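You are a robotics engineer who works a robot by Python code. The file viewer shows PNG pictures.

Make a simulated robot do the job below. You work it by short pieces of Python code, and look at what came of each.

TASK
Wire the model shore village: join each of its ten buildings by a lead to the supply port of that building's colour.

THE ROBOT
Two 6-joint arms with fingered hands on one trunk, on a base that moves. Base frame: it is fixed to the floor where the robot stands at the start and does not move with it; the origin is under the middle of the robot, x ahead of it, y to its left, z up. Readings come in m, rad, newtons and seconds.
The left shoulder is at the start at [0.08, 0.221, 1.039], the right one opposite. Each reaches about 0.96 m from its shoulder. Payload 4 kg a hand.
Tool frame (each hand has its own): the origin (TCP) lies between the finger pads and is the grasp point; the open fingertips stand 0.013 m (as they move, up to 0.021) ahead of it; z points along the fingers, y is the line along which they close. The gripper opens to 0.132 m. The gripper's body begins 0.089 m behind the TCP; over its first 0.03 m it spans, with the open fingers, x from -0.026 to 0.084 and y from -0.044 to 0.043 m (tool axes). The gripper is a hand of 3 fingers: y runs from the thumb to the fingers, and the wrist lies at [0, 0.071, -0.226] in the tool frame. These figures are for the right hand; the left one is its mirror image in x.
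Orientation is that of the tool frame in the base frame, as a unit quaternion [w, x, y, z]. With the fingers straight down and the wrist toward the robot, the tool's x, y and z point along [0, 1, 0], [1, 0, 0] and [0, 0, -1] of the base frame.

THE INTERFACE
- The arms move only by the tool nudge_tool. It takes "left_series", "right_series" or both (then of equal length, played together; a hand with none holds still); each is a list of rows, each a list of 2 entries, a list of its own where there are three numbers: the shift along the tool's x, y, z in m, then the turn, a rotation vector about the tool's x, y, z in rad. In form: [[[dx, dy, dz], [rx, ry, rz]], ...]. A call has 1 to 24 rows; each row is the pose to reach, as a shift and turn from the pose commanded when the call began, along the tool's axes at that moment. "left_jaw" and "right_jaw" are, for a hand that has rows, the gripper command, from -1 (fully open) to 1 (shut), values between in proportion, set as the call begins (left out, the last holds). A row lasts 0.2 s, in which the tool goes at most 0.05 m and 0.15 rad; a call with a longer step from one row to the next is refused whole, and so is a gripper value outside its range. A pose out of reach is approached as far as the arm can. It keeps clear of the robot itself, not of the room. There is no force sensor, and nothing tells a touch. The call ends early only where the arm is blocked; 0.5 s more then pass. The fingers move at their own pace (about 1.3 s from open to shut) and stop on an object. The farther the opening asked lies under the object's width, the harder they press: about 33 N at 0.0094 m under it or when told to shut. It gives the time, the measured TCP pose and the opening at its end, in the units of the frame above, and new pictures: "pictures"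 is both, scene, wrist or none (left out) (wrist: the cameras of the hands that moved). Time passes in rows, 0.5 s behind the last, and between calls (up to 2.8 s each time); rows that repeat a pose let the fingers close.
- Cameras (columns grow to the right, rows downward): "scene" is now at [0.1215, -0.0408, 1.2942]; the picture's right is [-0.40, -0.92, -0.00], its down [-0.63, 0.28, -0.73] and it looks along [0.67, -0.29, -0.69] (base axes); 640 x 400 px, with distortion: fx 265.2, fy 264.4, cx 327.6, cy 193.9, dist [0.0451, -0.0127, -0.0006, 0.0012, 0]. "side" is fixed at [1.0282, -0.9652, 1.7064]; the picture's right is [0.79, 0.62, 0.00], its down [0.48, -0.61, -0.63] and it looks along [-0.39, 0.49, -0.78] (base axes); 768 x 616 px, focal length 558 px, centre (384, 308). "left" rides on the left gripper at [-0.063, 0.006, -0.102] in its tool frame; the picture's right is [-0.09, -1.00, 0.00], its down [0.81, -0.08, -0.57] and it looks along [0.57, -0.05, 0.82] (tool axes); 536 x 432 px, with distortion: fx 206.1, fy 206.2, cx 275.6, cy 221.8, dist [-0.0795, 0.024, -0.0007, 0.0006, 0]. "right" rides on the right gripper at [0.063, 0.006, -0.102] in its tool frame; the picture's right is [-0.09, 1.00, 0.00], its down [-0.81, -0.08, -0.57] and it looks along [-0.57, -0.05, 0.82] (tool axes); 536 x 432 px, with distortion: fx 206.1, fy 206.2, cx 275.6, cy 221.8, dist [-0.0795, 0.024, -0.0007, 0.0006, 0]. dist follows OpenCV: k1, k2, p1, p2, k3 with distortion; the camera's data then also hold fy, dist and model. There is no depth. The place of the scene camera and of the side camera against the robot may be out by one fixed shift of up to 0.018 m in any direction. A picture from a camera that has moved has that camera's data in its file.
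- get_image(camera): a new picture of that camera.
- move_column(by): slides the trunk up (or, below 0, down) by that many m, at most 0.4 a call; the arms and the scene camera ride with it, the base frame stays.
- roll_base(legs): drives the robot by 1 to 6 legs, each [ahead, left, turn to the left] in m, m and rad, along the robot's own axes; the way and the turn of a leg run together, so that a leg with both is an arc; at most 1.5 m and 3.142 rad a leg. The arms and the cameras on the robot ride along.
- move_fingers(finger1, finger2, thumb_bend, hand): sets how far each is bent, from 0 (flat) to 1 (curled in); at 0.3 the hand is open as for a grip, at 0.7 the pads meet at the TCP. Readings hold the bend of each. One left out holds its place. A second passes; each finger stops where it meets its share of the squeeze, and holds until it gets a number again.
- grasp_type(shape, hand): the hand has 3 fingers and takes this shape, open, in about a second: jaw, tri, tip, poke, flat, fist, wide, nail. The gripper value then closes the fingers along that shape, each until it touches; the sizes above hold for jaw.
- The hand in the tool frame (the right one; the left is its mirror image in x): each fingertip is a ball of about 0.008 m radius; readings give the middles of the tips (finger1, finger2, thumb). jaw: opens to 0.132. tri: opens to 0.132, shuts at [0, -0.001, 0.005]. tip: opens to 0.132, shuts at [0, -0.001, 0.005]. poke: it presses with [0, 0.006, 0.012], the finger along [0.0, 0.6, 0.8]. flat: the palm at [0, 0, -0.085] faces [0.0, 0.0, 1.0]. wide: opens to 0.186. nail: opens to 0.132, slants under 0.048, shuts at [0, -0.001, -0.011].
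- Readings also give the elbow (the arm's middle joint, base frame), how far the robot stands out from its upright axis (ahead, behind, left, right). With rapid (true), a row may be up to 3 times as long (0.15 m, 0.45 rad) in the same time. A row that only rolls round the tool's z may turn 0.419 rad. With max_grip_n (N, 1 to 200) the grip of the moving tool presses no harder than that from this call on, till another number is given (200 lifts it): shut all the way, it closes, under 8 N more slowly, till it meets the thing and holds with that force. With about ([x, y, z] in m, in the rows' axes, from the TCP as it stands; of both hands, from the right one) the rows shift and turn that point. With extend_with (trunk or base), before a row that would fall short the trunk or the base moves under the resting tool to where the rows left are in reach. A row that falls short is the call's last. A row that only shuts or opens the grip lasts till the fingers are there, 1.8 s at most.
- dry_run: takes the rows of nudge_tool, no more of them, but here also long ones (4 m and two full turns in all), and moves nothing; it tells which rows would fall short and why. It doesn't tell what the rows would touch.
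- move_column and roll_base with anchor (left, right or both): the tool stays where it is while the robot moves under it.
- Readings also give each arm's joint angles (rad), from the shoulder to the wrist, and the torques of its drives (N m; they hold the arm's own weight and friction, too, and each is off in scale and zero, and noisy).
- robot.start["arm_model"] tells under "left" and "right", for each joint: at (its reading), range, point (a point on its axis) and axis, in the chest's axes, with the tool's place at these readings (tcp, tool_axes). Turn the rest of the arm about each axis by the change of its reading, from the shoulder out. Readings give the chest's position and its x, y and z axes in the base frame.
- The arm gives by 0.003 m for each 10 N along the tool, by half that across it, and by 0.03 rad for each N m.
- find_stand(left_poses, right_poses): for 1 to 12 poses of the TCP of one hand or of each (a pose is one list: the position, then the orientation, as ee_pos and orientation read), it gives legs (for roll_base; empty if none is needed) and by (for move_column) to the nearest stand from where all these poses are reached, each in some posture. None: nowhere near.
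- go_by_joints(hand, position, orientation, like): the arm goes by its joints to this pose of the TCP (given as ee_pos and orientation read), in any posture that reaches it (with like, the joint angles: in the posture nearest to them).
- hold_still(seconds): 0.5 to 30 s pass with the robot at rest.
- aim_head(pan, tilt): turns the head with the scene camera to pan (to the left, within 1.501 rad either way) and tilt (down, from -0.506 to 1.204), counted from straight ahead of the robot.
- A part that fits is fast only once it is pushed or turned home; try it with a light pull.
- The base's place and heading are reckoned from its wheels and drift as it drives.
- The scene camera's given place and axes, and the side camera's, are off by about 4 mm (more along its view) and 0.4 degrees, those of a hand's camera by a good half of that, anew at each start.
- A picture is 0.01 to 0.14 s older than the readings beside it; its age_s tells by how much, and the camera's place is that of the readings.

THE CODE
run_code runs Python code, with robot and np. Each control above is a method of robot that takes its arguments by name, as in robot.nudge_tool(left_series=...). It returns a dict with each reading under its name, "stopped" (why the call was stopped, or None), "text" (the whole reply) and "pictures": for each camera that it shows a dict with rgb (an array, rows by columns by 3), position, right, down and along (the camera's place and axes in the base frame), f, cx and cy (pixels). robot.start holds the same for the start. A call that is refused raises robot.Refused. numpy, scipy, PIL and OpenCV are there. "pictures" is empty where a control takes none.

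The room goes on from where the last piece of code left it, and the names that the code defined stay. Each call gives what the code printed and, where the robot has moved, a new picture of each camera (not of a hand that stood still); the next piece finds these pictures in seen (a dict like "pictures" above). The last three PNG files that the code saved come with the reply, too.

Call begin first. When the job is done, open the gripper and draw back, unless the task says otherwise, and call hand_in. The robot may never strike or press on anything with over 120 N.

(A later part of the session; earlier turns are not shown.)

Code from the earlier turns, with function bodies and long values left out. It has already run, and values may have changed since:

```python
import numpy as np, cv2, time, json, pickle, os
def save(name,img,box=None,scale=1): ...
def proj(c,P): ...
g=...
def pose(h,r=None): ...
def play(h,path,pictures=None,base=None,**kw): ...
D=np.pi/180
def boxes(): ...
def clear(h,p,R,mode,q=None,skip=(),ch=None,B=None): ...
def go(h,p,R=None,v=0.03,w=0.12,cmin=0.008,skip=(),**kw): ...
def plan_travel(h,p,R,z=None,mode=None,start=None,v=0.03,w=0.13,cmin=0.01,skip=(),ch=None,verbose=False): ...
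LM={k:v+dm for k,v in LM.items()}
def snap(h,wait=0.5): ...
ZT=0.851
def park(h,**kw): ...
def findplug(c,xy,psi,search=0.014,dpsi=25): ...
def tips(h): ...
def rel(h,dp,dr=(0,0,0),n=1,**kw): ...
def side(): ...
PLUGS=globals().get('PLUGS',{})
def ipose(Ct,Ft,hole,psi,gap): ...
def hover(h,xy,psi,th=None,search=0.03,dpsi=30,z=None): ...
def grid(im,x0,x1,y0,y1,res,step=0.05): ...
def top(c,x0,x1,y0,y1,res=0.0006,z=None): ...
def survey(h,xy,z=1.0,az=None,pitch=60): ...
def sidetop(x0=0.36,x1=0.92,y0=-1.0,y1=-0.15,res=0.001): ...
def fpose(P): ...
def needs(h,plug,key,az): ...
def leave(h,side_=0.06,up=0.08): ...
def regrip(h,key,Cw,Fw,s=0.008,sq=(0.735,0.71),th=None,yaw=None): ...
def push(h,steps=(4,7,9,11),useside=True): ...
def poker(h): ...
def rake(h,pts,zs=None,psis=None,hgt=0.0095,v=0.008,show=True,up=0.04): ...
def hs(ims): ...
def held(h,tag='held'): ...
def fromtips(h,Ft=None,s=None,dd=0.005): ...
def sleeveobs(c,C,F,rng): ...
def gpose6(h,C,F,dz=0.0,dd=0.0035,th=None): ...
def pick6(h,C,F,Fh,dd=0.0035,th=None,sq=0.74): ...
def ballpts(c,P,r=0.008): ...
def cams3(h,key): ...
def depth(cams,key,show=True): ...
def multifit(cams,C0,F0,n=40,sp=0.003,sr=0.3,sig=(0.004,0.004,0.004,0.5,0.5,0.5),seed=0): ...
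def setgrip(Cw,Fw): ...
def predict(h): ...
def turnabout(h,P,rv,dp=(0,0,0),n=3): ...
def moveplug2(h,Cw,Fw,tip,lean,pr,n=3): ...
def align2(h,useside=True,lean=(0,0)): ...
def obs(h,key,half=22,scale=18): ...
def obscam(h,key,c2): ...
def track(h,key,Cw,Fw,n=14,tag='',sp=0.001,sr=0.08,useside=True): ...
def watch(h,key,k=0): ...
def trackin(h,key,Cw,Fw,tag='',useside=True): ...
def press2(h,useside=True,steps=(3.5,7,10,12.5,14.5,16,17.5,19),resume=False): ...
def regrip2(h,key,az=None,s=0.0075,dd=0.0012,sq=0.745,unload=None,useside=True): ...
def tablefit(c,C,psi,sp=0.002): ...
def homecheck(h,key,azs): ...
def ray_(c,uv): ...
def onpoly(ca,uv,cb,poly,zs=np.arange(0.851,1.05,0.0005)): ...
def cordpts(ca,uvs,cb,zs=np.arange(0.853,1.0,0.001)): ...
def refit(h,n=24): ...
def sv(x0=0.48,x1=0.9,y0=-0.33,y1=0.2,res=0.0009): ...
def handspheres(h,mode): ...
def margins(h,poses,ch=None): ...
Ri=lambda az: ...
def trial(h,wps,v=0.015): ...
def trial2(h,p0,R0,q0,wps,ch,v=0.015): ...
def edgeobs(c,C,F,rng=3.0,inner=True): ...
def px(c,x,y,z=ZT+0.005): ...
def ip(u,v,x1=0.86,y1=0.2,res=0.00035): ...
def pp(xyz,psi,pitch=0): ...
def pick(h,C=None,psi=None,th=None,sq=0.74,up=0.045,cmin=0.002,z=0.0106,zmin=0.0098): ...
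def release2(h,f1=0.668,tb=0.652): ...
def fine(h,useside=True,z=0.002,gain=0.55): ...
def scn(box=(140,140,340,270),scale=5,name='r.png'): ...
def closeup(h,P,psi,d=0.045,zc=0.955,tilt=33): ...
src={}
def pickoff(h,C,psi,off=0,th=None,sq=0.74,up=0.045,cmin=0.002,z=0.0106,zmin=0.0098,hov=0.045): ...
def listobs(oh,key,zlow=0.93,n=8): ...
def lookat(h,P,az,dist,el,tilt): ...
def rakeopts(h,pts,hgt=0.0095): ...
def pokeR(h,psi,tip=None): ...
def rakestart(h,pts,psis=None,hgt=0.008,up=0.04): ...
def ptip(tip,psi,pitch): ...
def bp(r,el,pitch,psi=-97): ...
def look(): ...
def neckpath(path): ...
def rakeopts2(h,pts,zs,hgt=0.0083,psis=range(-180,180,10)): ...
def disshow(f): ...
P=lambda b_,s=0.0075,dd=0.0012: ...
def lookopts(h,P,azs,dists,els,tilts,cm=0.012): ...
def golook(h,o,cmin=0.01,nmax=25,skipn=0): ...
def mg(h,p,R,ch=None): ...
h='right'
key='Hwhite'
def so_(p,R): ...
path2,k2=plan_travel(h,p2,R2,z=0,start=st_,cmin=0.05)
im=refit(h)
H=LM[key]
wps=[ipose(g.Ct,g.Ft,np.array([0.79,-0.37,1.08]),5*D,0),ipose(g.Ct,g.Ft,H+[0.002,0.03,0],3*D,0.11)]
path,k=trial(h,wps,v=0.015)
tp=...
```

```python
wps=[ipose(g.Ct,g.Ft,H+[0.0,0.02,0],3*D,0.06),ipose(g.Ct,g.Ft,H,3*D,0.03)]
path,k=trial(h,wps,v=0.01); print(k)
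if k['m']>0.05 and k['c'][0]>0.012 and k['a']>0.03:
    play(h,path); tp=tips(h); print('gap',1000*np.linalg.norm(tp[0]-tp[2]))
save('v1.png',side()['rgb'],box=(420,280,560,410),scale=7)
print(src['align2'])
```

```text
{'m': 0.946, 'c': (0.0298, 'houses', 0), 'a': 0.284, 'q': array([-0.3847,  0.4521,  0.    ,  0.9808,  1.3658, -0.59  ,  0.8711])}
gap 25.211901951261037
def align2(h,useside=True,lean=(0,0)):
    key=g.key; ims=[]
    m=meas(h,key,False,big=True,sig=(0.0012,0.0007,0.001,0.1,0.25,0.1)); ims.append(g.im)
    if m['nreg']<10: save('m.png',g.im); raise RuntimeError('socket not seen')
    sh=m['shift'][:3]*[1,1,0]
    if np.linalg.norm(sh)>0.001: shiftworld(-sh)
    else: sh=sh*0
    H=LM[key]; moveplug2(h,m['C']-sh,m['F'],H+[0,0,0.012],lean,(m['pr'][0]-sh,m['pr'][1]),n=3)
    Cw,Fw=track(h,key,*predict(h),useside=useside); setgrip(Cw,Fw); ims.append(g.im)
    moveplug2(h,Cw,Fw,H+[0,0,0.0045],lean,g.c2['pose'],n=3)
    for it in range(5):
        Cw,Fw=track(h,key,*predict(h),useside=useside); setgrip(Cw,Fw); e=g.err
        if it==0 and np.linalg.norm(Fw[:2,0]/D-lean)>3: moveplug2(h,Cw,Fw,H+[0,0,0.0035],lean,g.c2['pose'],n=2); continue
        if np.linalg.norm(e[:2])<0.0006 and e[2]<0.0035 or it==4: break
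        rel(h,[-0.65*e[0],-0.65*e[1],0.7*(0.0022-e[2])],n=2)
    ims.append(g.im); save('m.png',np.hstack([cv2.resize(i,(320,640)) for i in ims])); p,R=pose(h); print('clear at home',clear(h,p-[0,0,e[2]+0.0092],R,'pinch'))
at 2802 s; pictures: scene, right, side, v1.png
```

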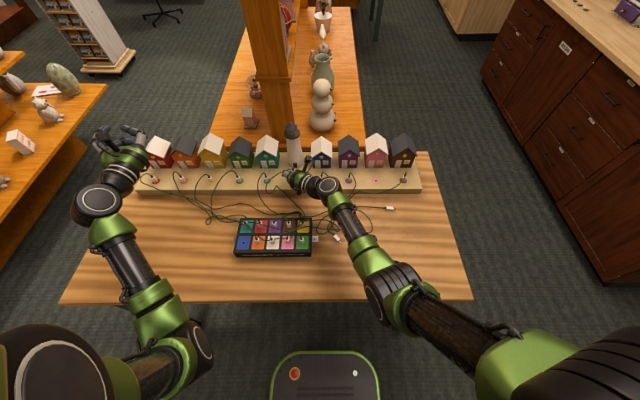

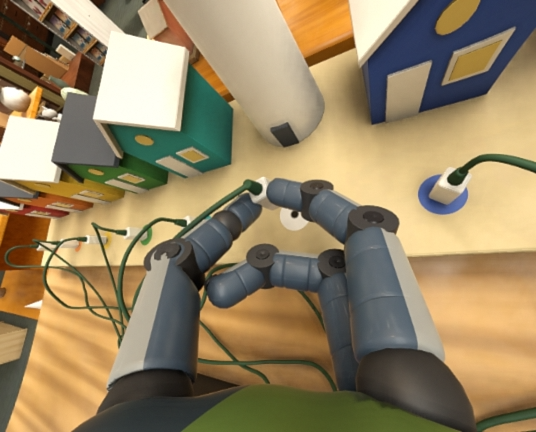

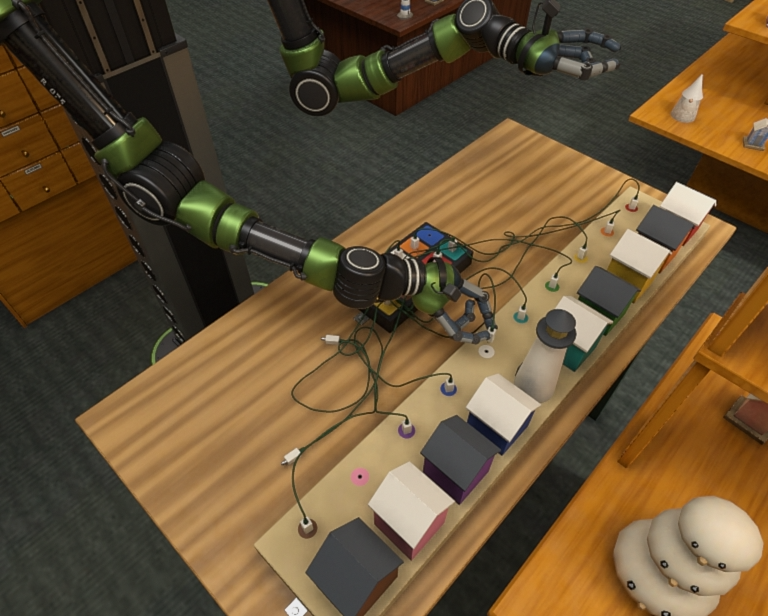

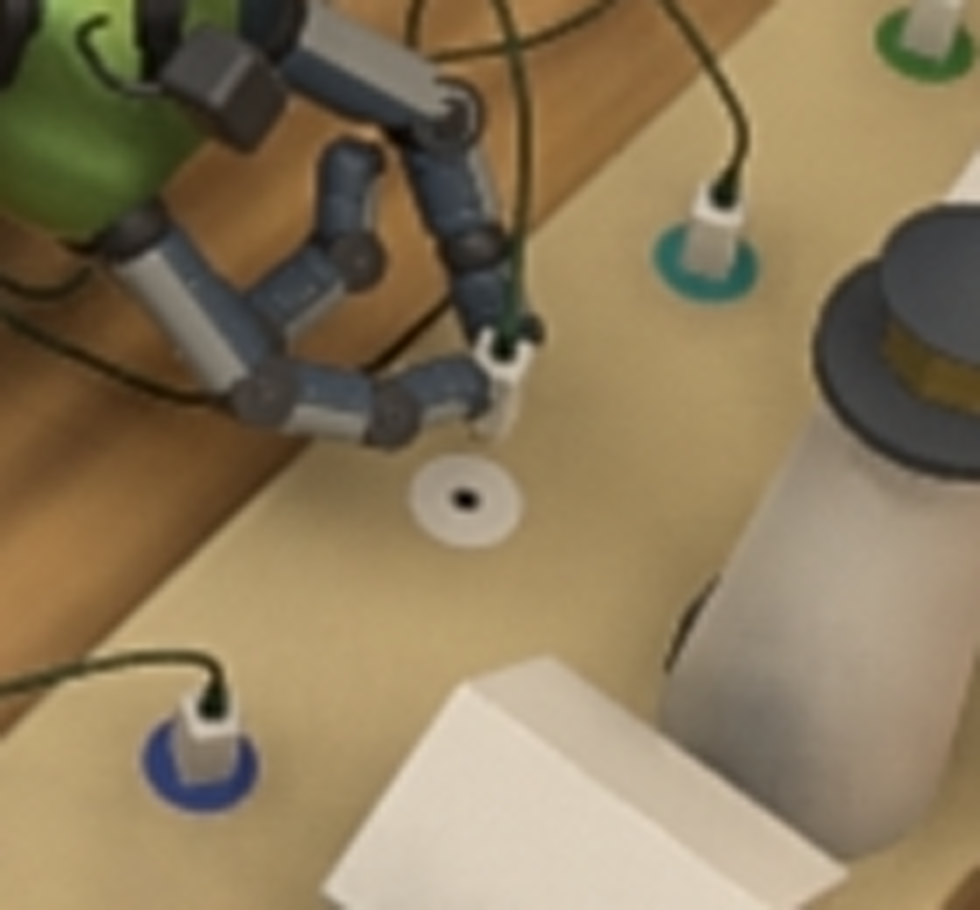

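```python
g.az=3*D; align2(h)
```

```text
reg 49 [-0.5 -0.2  0.5] own [ 0.9 -2.3 30.2] [ 0.1 -1. ] rms 0.79 d [ 0.5 -0.   0.4] [ 1. -0. -1.] tq [26.4  7. ]
 sc 33 [20, 25] n11 tip [-1.1  0.2 13.3] lean [-0.8  0.3] tips [[-7.5, -12.2, -5.6], [-4.9, 12.9, -5.4]] hz 41.5 gap 25.2 tq [25.5  7.3]
 sc 34 [21, 25] n12 tip [-0.2 -2.4  4.5] lean [-1.2 -3.4] tips [[-6.6, -11.9, -5.1], [-5.5, 13.2, -5.6]] hz 32.5 gap 25.2 tq [25.8  7.2]
 sc 34 [20, 26] n13 tip [ 0.1 -0.7  2.9] lean [-0.1 -1.4] tips [[-6.7, -12.0, -5.3], [-6.2, 13.2, -5.9]] hz 31.3 gap 25.2 tq [26.1  7. ]
 sc 31 [20, 23] n13 tip [-1.7 -1.7  2.4] lean [-2.5 -4.8] tips [[-5.8, -11.4, -5.3], [-6.6, 13.8, -5.0]] hz 30.6 gap 25.2 tq [26.6  6. ]
 sc 32 [20, 24] n11 tip [ 0.  -0.4  2.2] lean [-1.7 -3.8] tips [[-5.9, -11.4, -5.3], [-6.3, 13.8, -5.1]] hz 30.3 gap 25.2 tq [26.   5.7]
clear at home (0.004555768454472631, 'base', 11)
at 2809 s; pictures: scene, right, side, m.png
```

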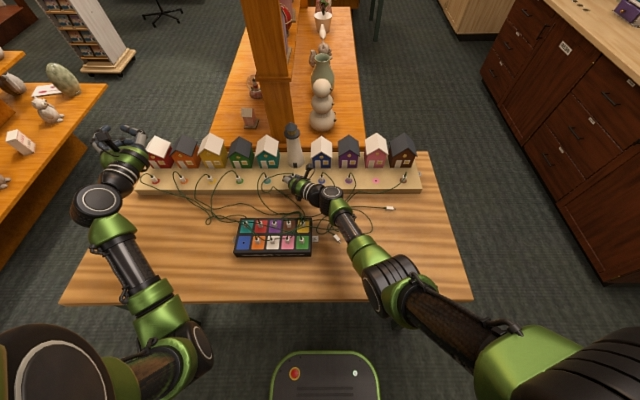

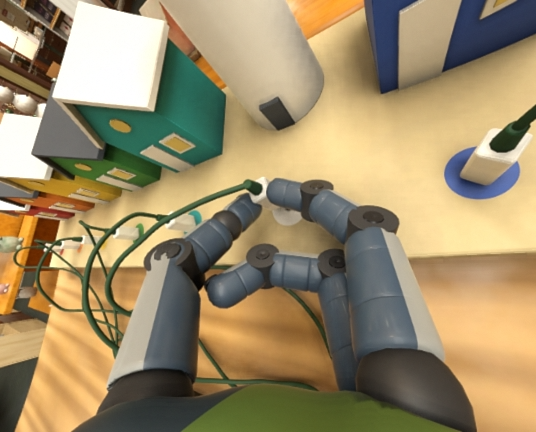

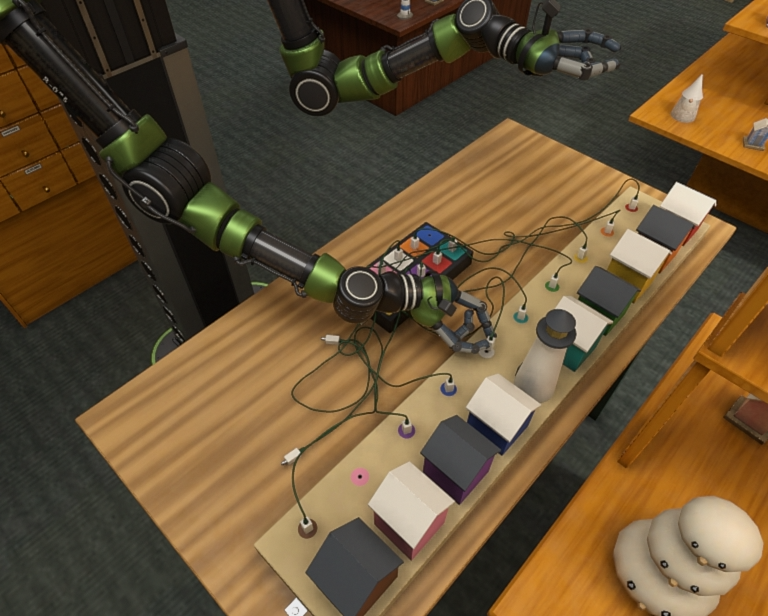

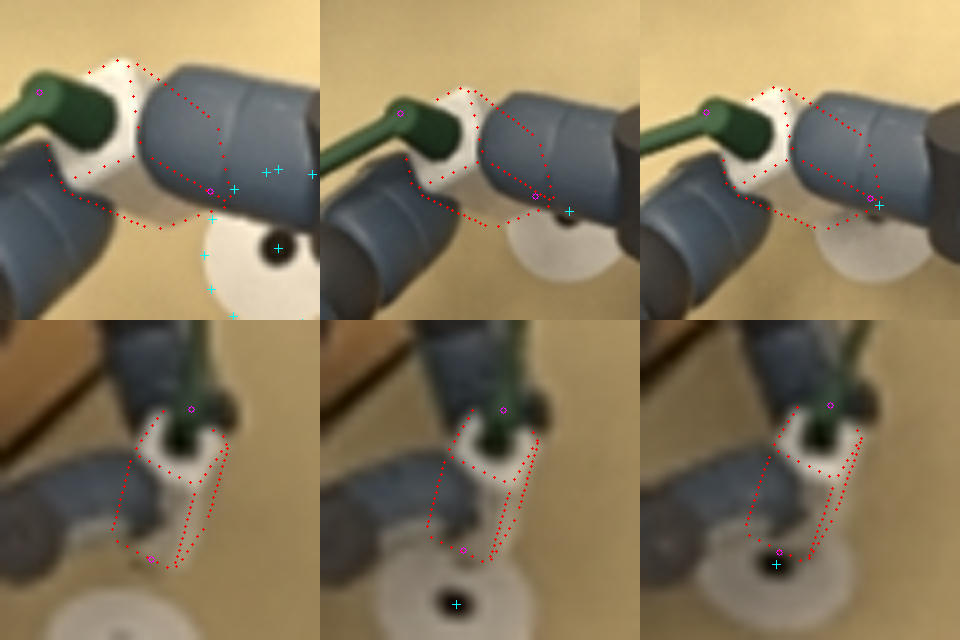

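```python
ok=press2(h); print(ok,g.pressed,g.dz)
```

```text
3.5 sc 32 n6 tip [-0.1  0.1  0.6] lean [-1.2 -3.4] yaw 6 tips [[-5.4, -11.6, -5.1], [-5.7, 13.6, -4.8]] hz 28.2 gap 25.2 tq [20.2  3.4]
NOT IN
False 3.5 0.027652805655309365
at 2811 s; pictures: scene, side, m.png
```

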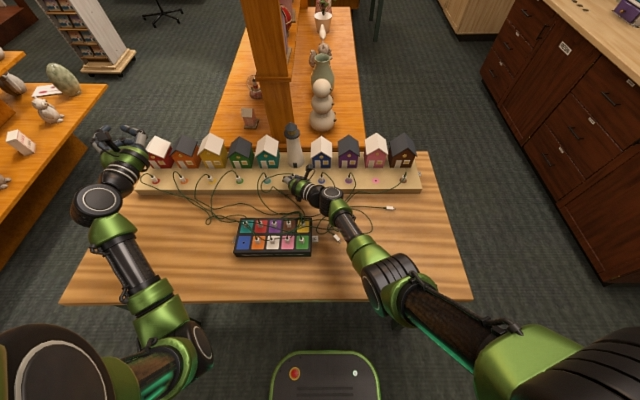

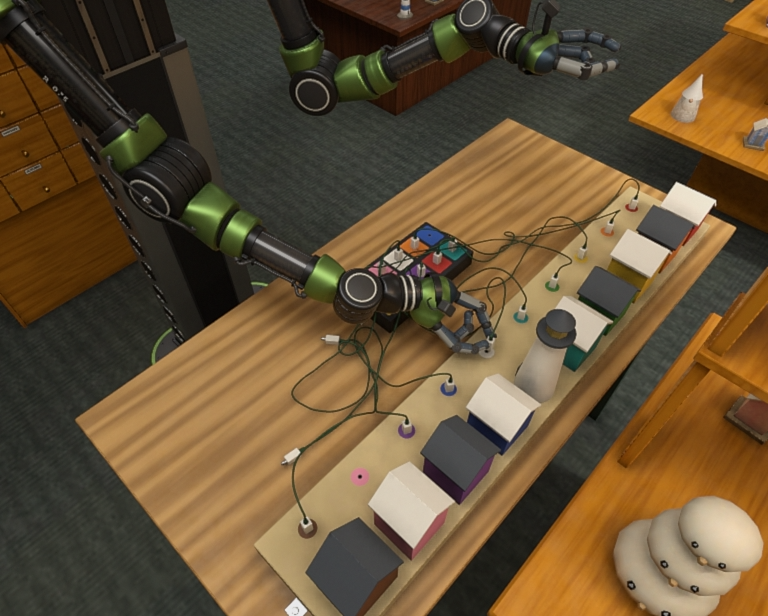

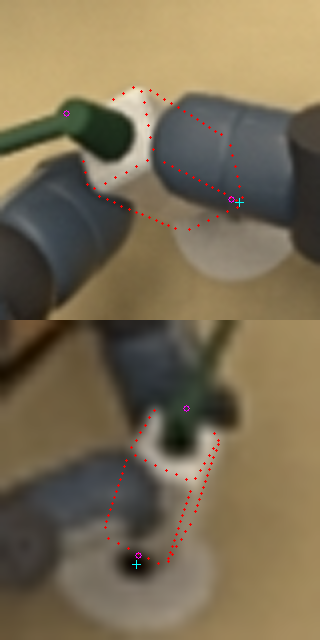

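```python
rel(h,[0,0,0.008],n=3)
O=listobs('left',key,0.955,8)
```

```text
0 6.2 {'daz': 80, 'el': 32, 'dist': 0.25, 'fam': 'd', 't': 50, 'dy': 30, 'm': 0.74, 'a': 0.044, 'cl': (0.06677581493503018, 'Sred', 23)} cam [ 0.658 -0.321  1.018] low [ 0.773 -0.338  0.988] 0.98
1 6.3 {'daz': 95, 'el': 32, 'dist': 0.25, 'fam': 'd', 't': 50, 'dy': 30, 'm': 0.93, 'a': 0.06, 'cl': (0.057060454436371595, 'houses', 14)} cam [ 0.695 -0.28   1.018] low [ 0.802 -0.326  0.988] 0.98
2 6.7 {'daz': 110, 'el': 32, 'dist': 0.25, 'fam': 'd', 't': 50, 'dy': 0, 'm': 0.46, 'a': 0.043, 'cl': (0.04230793902960342, 'houses', 18)} cam [ 0.741 -0.25   1.018] low [ 0.784 -0.358  0.988] 0.98
3 6.8 {'daz': 80, 'el': 25, 'dist': 0.3, 'fam': 'd', 't': 50, 'dy': 0, 'm': 0.65, 'a': 0.058, 'cl': (0.05997045394649013, 'Spurple', 3)} cam [ 0.609 -0.287  1.012] low [ 0.7   -0.36   0.982] 0.974
4 6.8 {'daz': 80, 'el': 25, 'dist': 0.3, 'fam': 'd', 't': 50, 'dy': -30, 'm': 0.59, 'a': 0.042, 'cl': (0.045019066491413795, 'Sbrown', 0)} cam [ 0.609 -0.287  1.012] low [ 0.652 -0.396  0.982] 0.974
5 6.8 {'daz': 95, 'el': 40, 'dist': 0.25, 'fam': 'd', 't': 30, 'dy': 30, 'm': 0.7, 'a': 0.048, 'cl': (0.05605062296009123, 'houses', 14)} cam [ 0.708 -0.296  1.046] low [ 0.799 -0.336  0.978] 0.97
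6 6.9 {'daz': 80, 'el': 25, 'dist': 0.3, 'fam': 'd', 't': 50, 'dy': 30, 'm': 0.73, 'a': 0.082, 'cl': (0.06343261390995492, 'Sorange', 23)} cam [ 0.609 -0.287  1.012] low [ 0.724 -0.304  0.982] 0.974
7 6.9 {'daz': 95, 'el': 25, 'dist': 0.3, 'fam': 'd', 't': 50, 'dy': 30, 'm': 0.8, 'a': 0.107, 'cl': (0.0660275318347068, 'Steal', 23)} cam [ 0.656 -0.235  1.012] low [ 0.763 -0.281  0.982] 0.974
at 2812 s; pictures: scene, right, side
```

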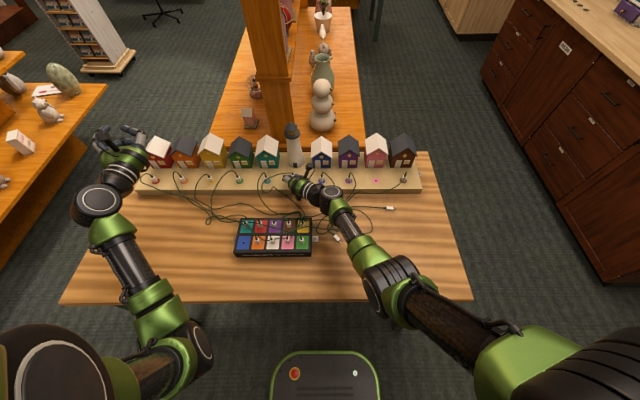

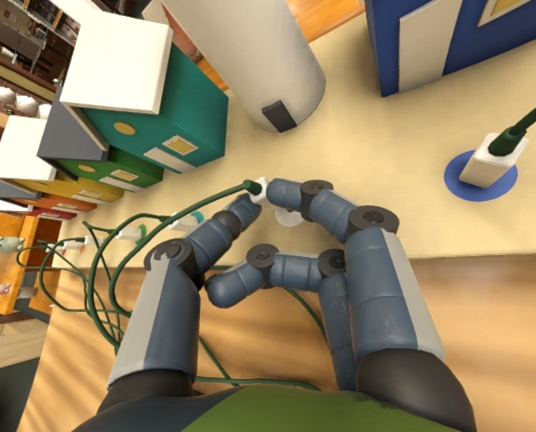

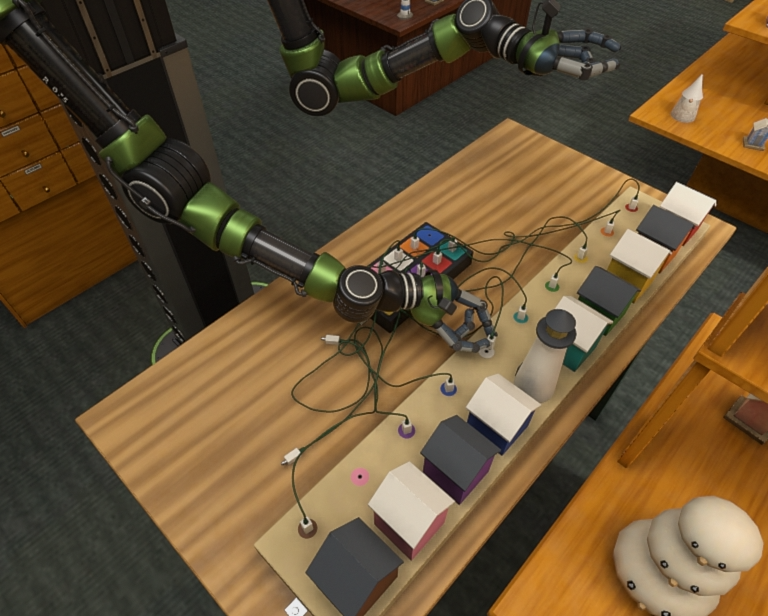

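```python
path,k=plan_travel('left',*O[1],cmin=0.02); print(k if path else k[:3]); play('left',path)
g.useobs=True
Cw,Fw=track(h,key,*predict(h)); setgrip(Cw,Fw); save('m.png',g.im,scale=1.5)
c=g.co; uv=proj(c,np.array([H+[0,0,0.015]]))[0]
save('v1.png',c['rgb'],box=(int(uv[0]-35),int(uv[1]-35),int(uv[0]+35),int(uv[1]+35)),scale=10)
```

```text
{'m': 0.61, 'c': (0.0571, 'houses', 14), 'a': 0.06, 'q': array([-0.0345,  0.1862,  0.    ,  1.6381, -0.6784, -0.983 , -1.2957])}
 sc 38 [21, 22, 2, 7] n7 tip [2.4 4.9 5.9] lean [2.1 5. ] tips [[-7.4, -12.6, -5.3], [-4.1, 12.4, -5.6]] hz 33.2 gap 25.2 tq [26.8  6.8]
at 2819 s; pictures: scene, left, side, m.png, v1.png
```

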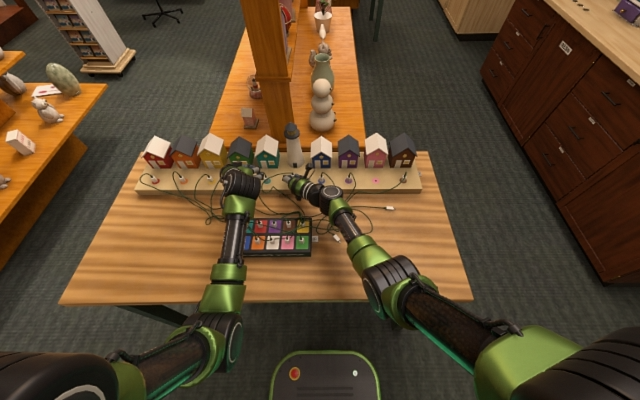

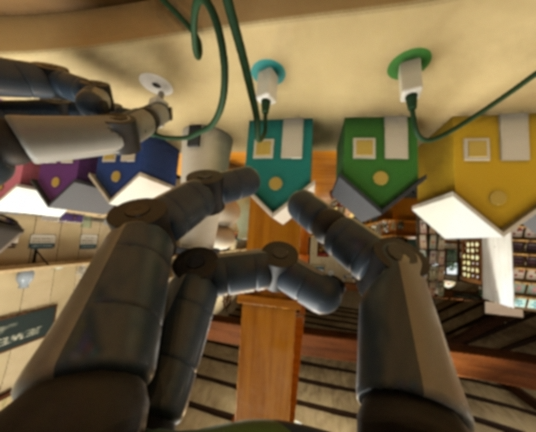

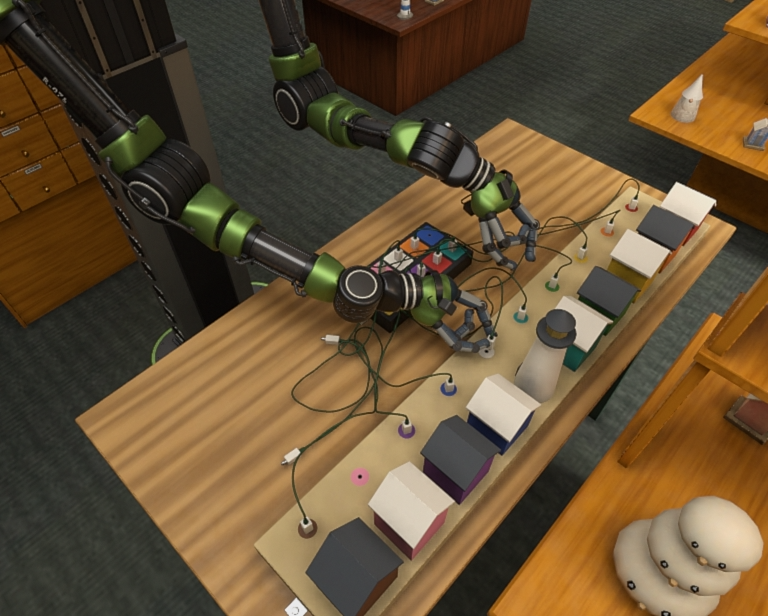

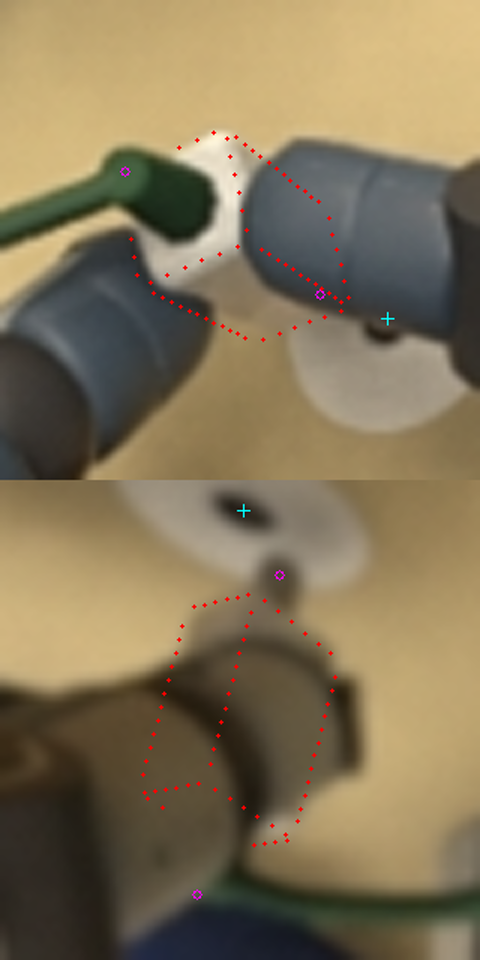

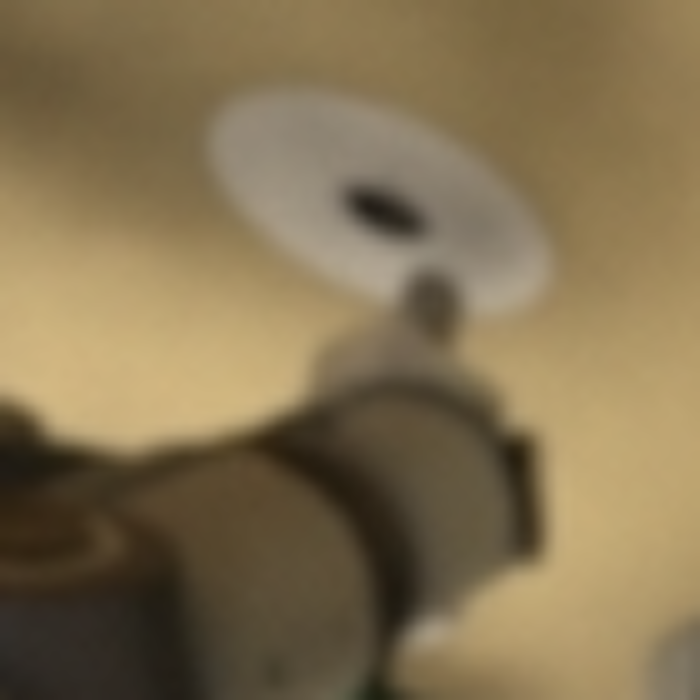

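```python
moveplug2(h,Cw,Fw,H+[0,0,0.006],(0,0),g.c2['pose'],n=3); print(fine(h)); save('m.png',g.im,scale=1.5)
c=g.co; uv=proj(c,np.array([H+[0,0,0.015]]))[0]
save('v1.png',c['rgb'],box=(int(uv[0]-35),int(uv[1]-35),int(uv[0]+35),int(uv[1]+35)),scale=10)
p,R=pose(h); print('clear at home',clear(h,p-[0,0,g.err[2]+0.0092],R,'pinch'))
```

```text
sc 38 [21, 25, 2, 7] n12 tip [-0.5  1.   6.3] lean [-0.   0.3] tips [[-7.4, -12.5, -5.4], [-4.1, 12.5, -5.4]] hz 34.0 gap 25.2 tq [26.2  6.4]
 sc 40 [22, 24, 3, 7] n13 tip [ 0.1 -1.5  3.3] lean [ 0.3 -1.6] tips [[-7.5, -12.2, -6.0], [-5.1, 12.9, -5.1]] hz 31.5 gap 25.2 tq [26.7  7.6]
 sc 39 [21, 24, 2, 7] n13 tip [-0.5  0.5  2.8] lean [-0.5 -0.5] tips [[-7.7, -12.6, -5.5], [-4.7, 12.4, -5.6]] hz 31.0 gap 25.2 tq [25.5  7.2]
 sc 40 [21, 22, 4, 6] n5 tip [ 0.2 -0.8  1.6] lean [-0.1 -1.8] tips [[-7.9, -12.3, -6.4], [-5.5, 12.8, -5.1]] hz 30.3 gap 25.2 tq [27.4  6.4]
 sc 36 [21, 22, 3] n13 tip [-0.7 -1.   1.1] lean [-1.1 -2.9] tips [[-7.6, -12.4, -6.0], [-5.6, 12.7, -5.4]] hz 29.8 gap 25.2 tq [27.1  6.8]
 sc 38 [23, 18, 3, 7] n14 tip [0.3 0.9 2.8] lean [-0.3 -0.6] tips [[-7.9, -12.5, -6.1], [-5.0, 12.5, -5.3]] hz 31.3 gap 25.2 tq [25.5  7.9]
True
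clear at home (0.00917798746658683, 'base', 14)
at 2826 s; pictures: scene, right, side, m.png, v1.png
```

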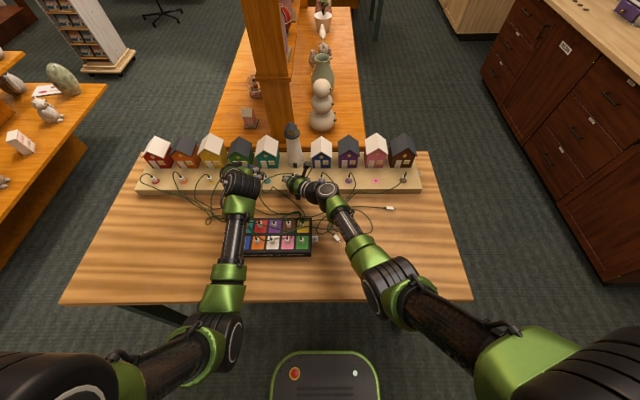

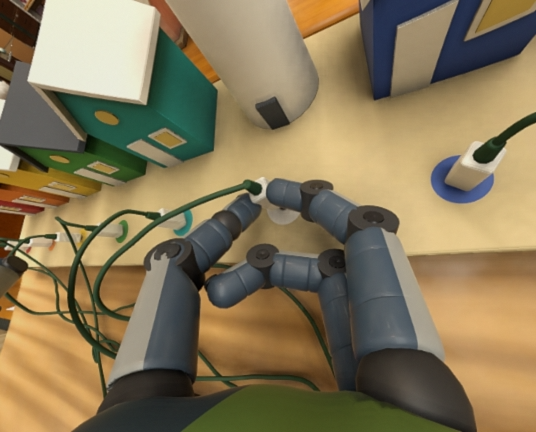

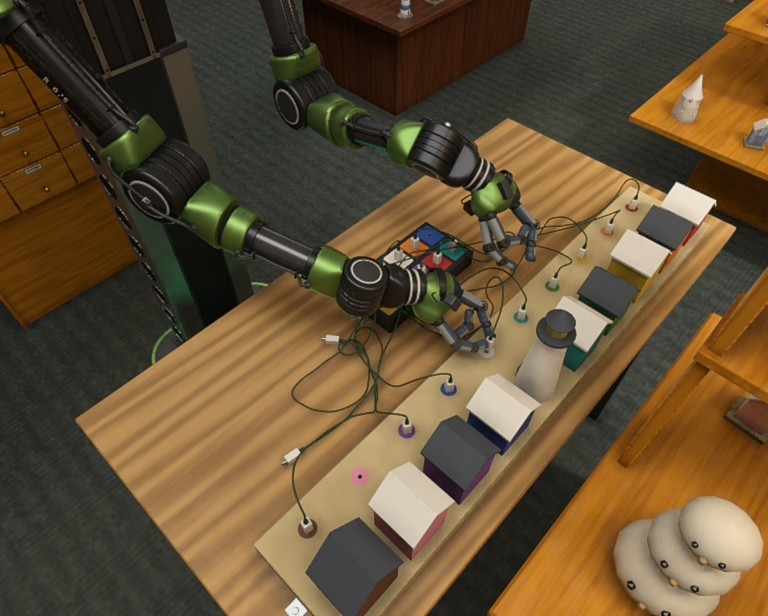

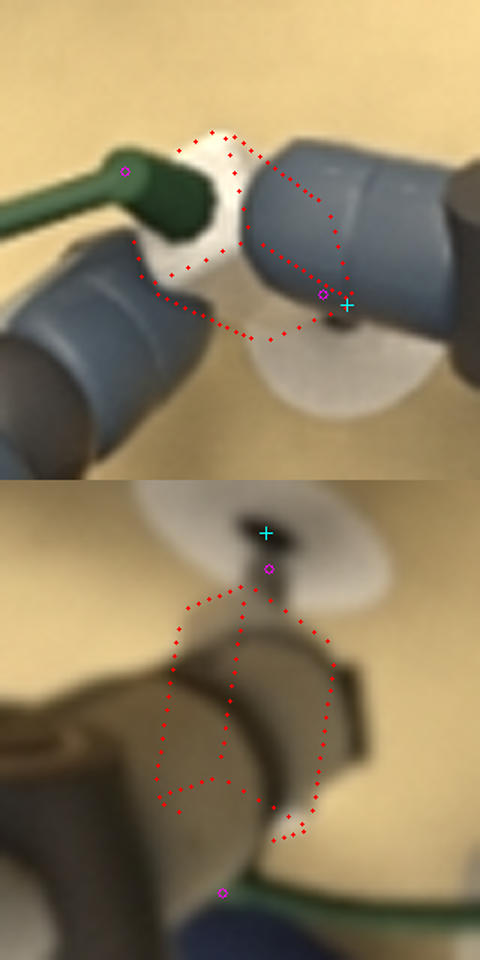

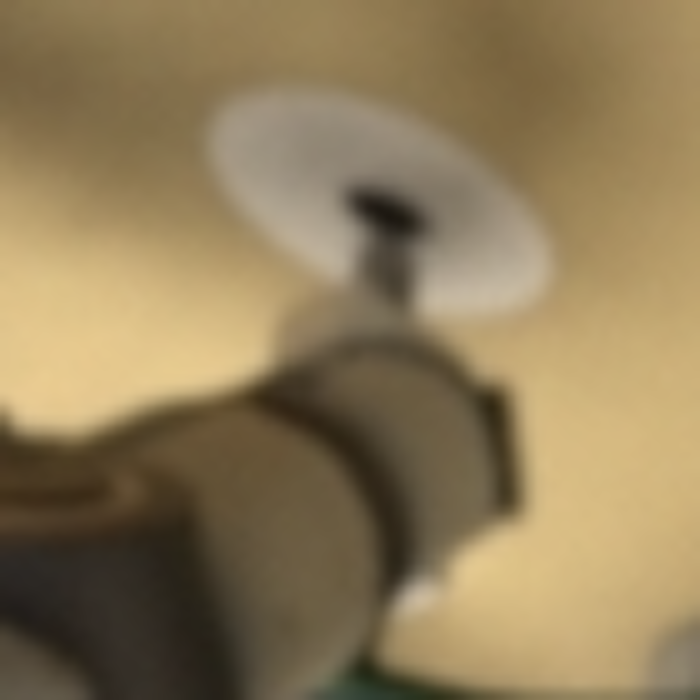

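```python
g.err[:2]*=0.6
ok=press2(h); print(ok,g.pressed,g.dz)
```

```text
3.5 sc 33 n6 tip [-0.2  0.1 -2.2] lean [-0.4 -2.4] yaw 7 tips [[-7.6, -12.5, -6.1], [-5.5, 12.6, -5.7]] hz 26.4 gap 25.2 tq [23.4  4.3]
 7.0 sc 35 n6 tip [-0.2  0.1 -3.7] lean [-1.2 -2. ] yaw 6 tips [[-7.9, -11.6, -5.5], [-4.8, 12.8, -4.7]] hz 24.7 gap 24.6 tq [20.6  3.6]
10.0 sc 34 n6 tip [-0.  -0.1 -4.5] lean [-1.2 -2.8] yaw 5 tips [[-7.3, -11.7, -5.1], [-4.7, 13.3, -4.6]] hz 23.6 gap 25.2 tq [18.7  3.4]
12.5 sc 33 n6 tip [-0.1 -0.2 -7.6] lean [-0.  -2.3] yaw 3 tips [[-7.1, -11.8, -4.6], [-4.4, 13.2, -4.9]] hz 20.1 gap 25.2 tq [20.4  3.4]
14.5 sc 33 n6 tip [-0.  -0.2 -8.6] lean [ 0.5 -2.2] yaw 4 tips [[-8.2, -11.6, -5.7], [-4.5, 13.1, -4.8]] hz 19.7 gap 25.0 tq [18.7  2.6]
True 14.5 -8.807634054735392
at 2833 s; pictures: scene, right, side, m.png
```

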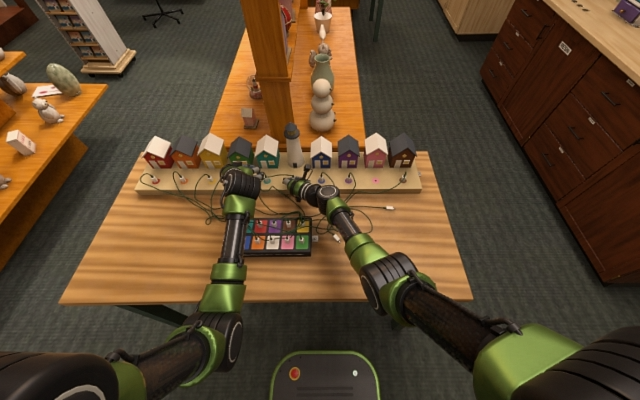

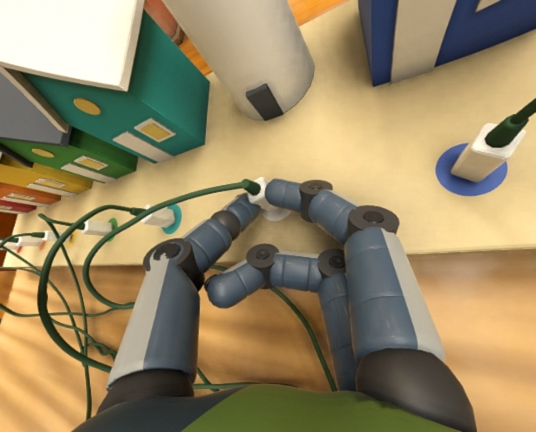

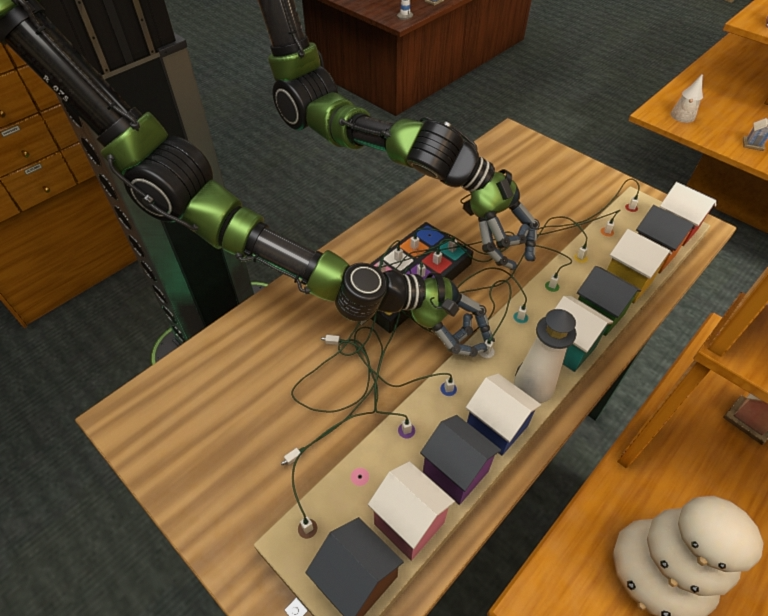

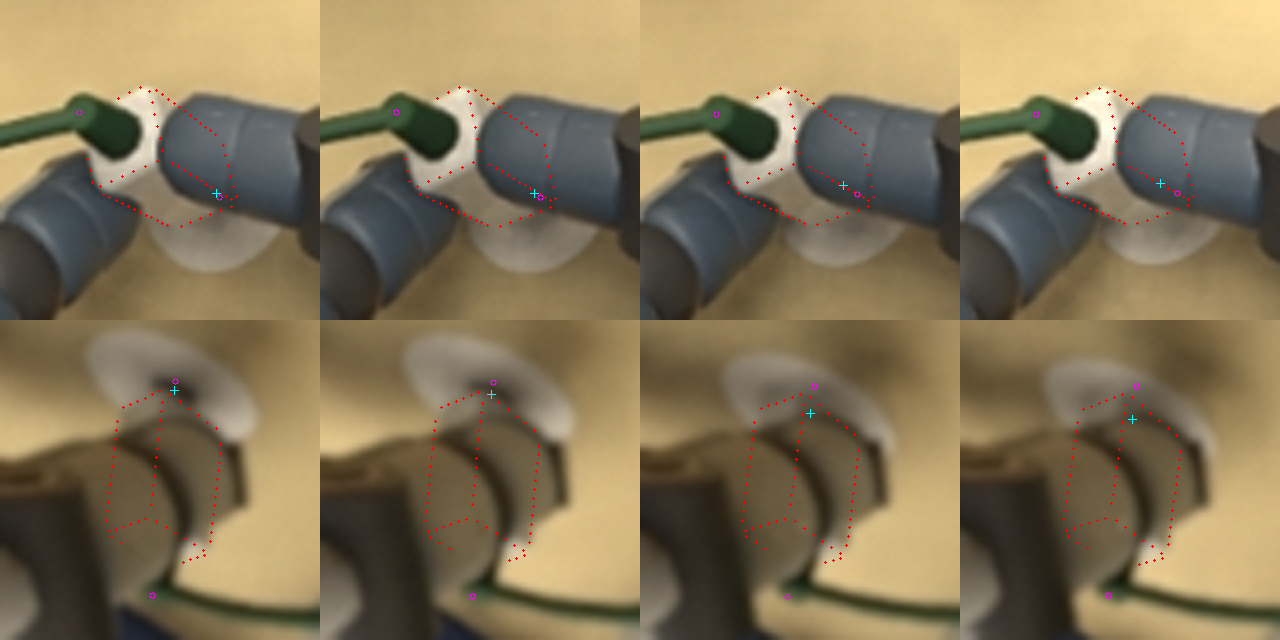

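```python
ok=press2(h,resume=True,steps=(16,)); print(ok,g.pressed,g.dz)
release2(h)
go(h,pose(h)[0]+[-0.025,-0.005,0.03],v=0.012,cmin=0.003)
c=snap('right'); depth([c],key); depth([c,snap('left')],key); depth([c],'Hblue'); depth([c],'Hteal')
save('v1.png',side()['rgb'],box=(340,200,580,420),scale=4.5)
```

```text
16.0 sc 32 n6 tip [ 0.  -0.3 -8.6] lean [ 1.1 -2. ] yaw 8 tips [[-4.2, -11.6, -3.8], [-4.5, 13.5, -6.9]] hz 17.7 gap 25.4 tq [20.9  4.9]
True 16 -10.835105362067555
gap 36.6 [0.65, 1.0, 0.66]
seated Hwhite tip [ -0.1  -0.1 -10. ] lean [1.  0.2] rms 1.11 reg 75
Hwhite sc 29.0 depth [-10.9, -10.9, -10.9, -10.6, -10.7] sd 0.85 yaw 17 lean [0.1 0.2] dist [0.22] reg [79]
Hwhite sc 41.1 depth [-8.7, -9.8, -8.7, -9.8, -9.7] sd 0.24 yaw 17 lean [1.3 1.2] dist [0.22, 0.24] reg [79, 75]
Hblue sc 47.9 depth [-8.5, -8.5, -8.4, -8.5, -8.4] sd 0.76 yaw 48 lean [-1.2  0.5] dist [0.21] reg [53]
Hteal sc 38.2 depth [-9.5, -9.5, -9.5, -9.5, -9.5] sd 0.47 yaw 14 lean [1.5 0.4] dist [0.27] reg [80]
at 2841 s; pictures: scene, right, side, m.png, s.png, v1.png
```

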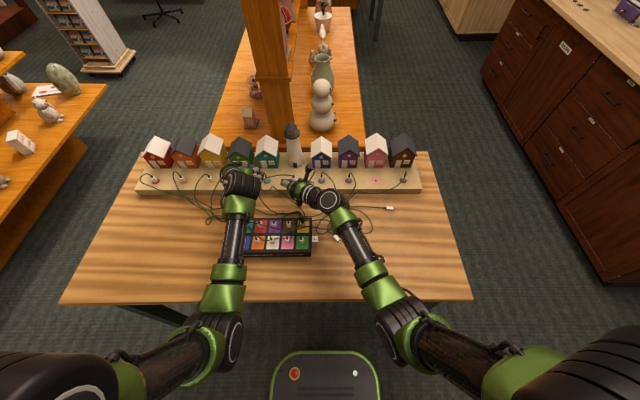

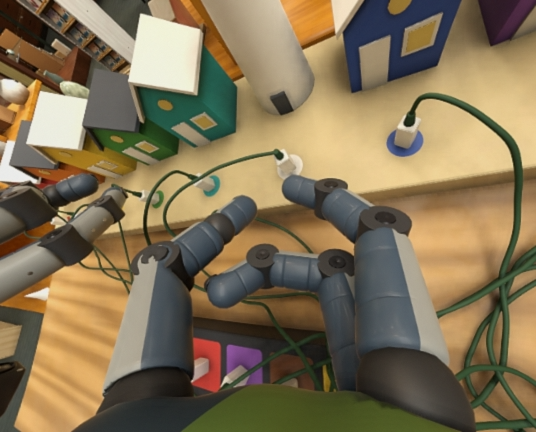

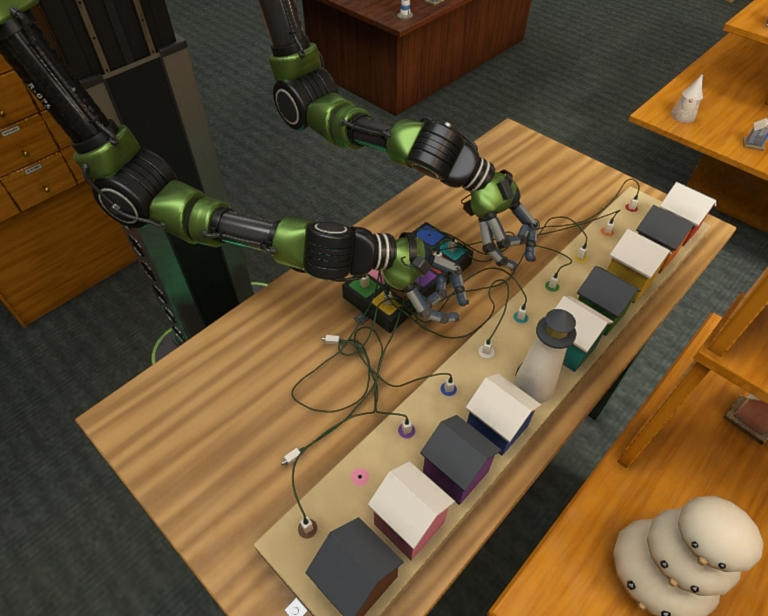

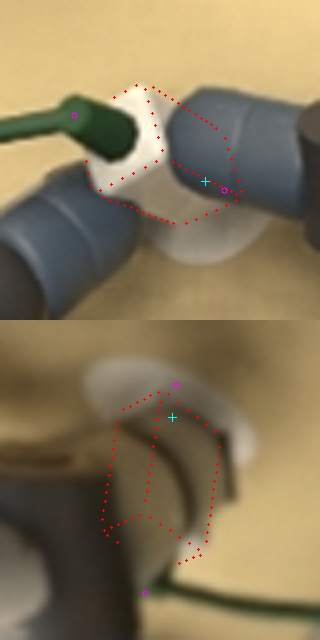

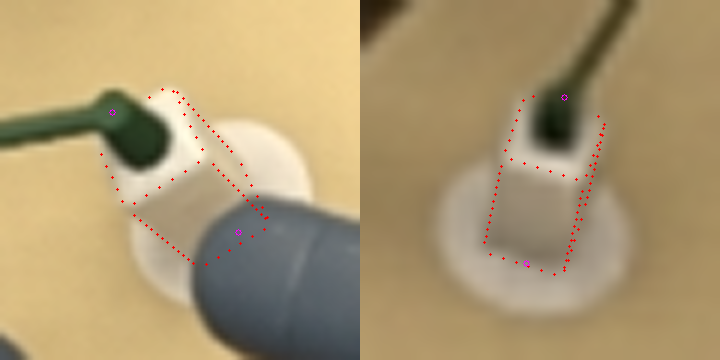

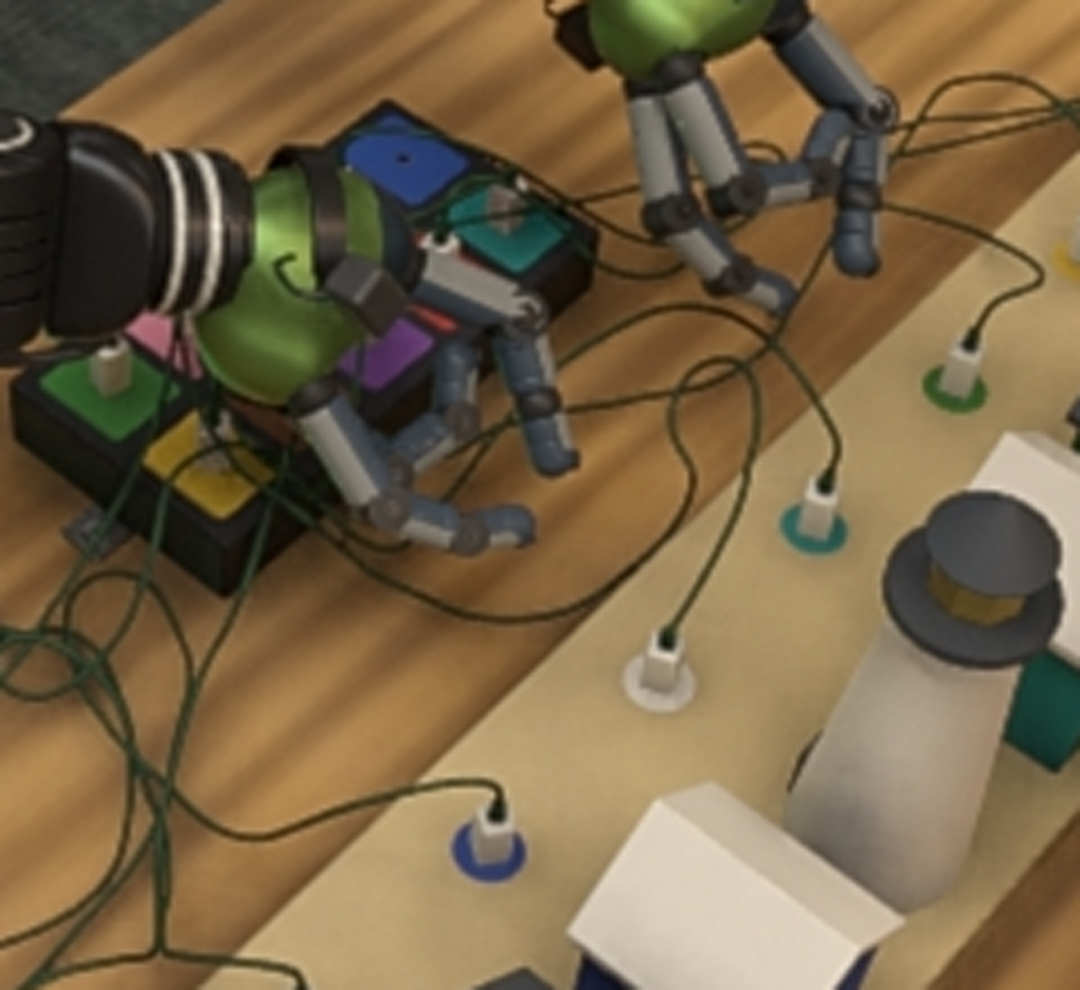

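```python
g.useobs=False
go('left',pose('left')[0]+[-0.02,0.02,0.08],v=0.02); park('left')
go('right',pose('right')[0]+[-0.02,-0.01,0.08],v=0.02)
ca=survey('right',(0.54,-0.58),1.05)
save('v1.png',top(ca,0.52,0.80,-0.80,-0.38,0.0003,ZT+0.002))
r_=findplug(ca,(0.58,-0.565),-140*D,0.02,30); PLUGS['Ab']=r_[:2]; print(r_[0],r_[1]/D,r_[3]['score'])
save('v2.png',ca['rgb'],box=(60,0,440,200),scale=4)
```

```text
[ 0.5873 -0.5728  0.857 ] -150.77226206689446 153.61495971679688
at 2854 s; pictures: scene, right, left, side, v1.png, v2.png
```

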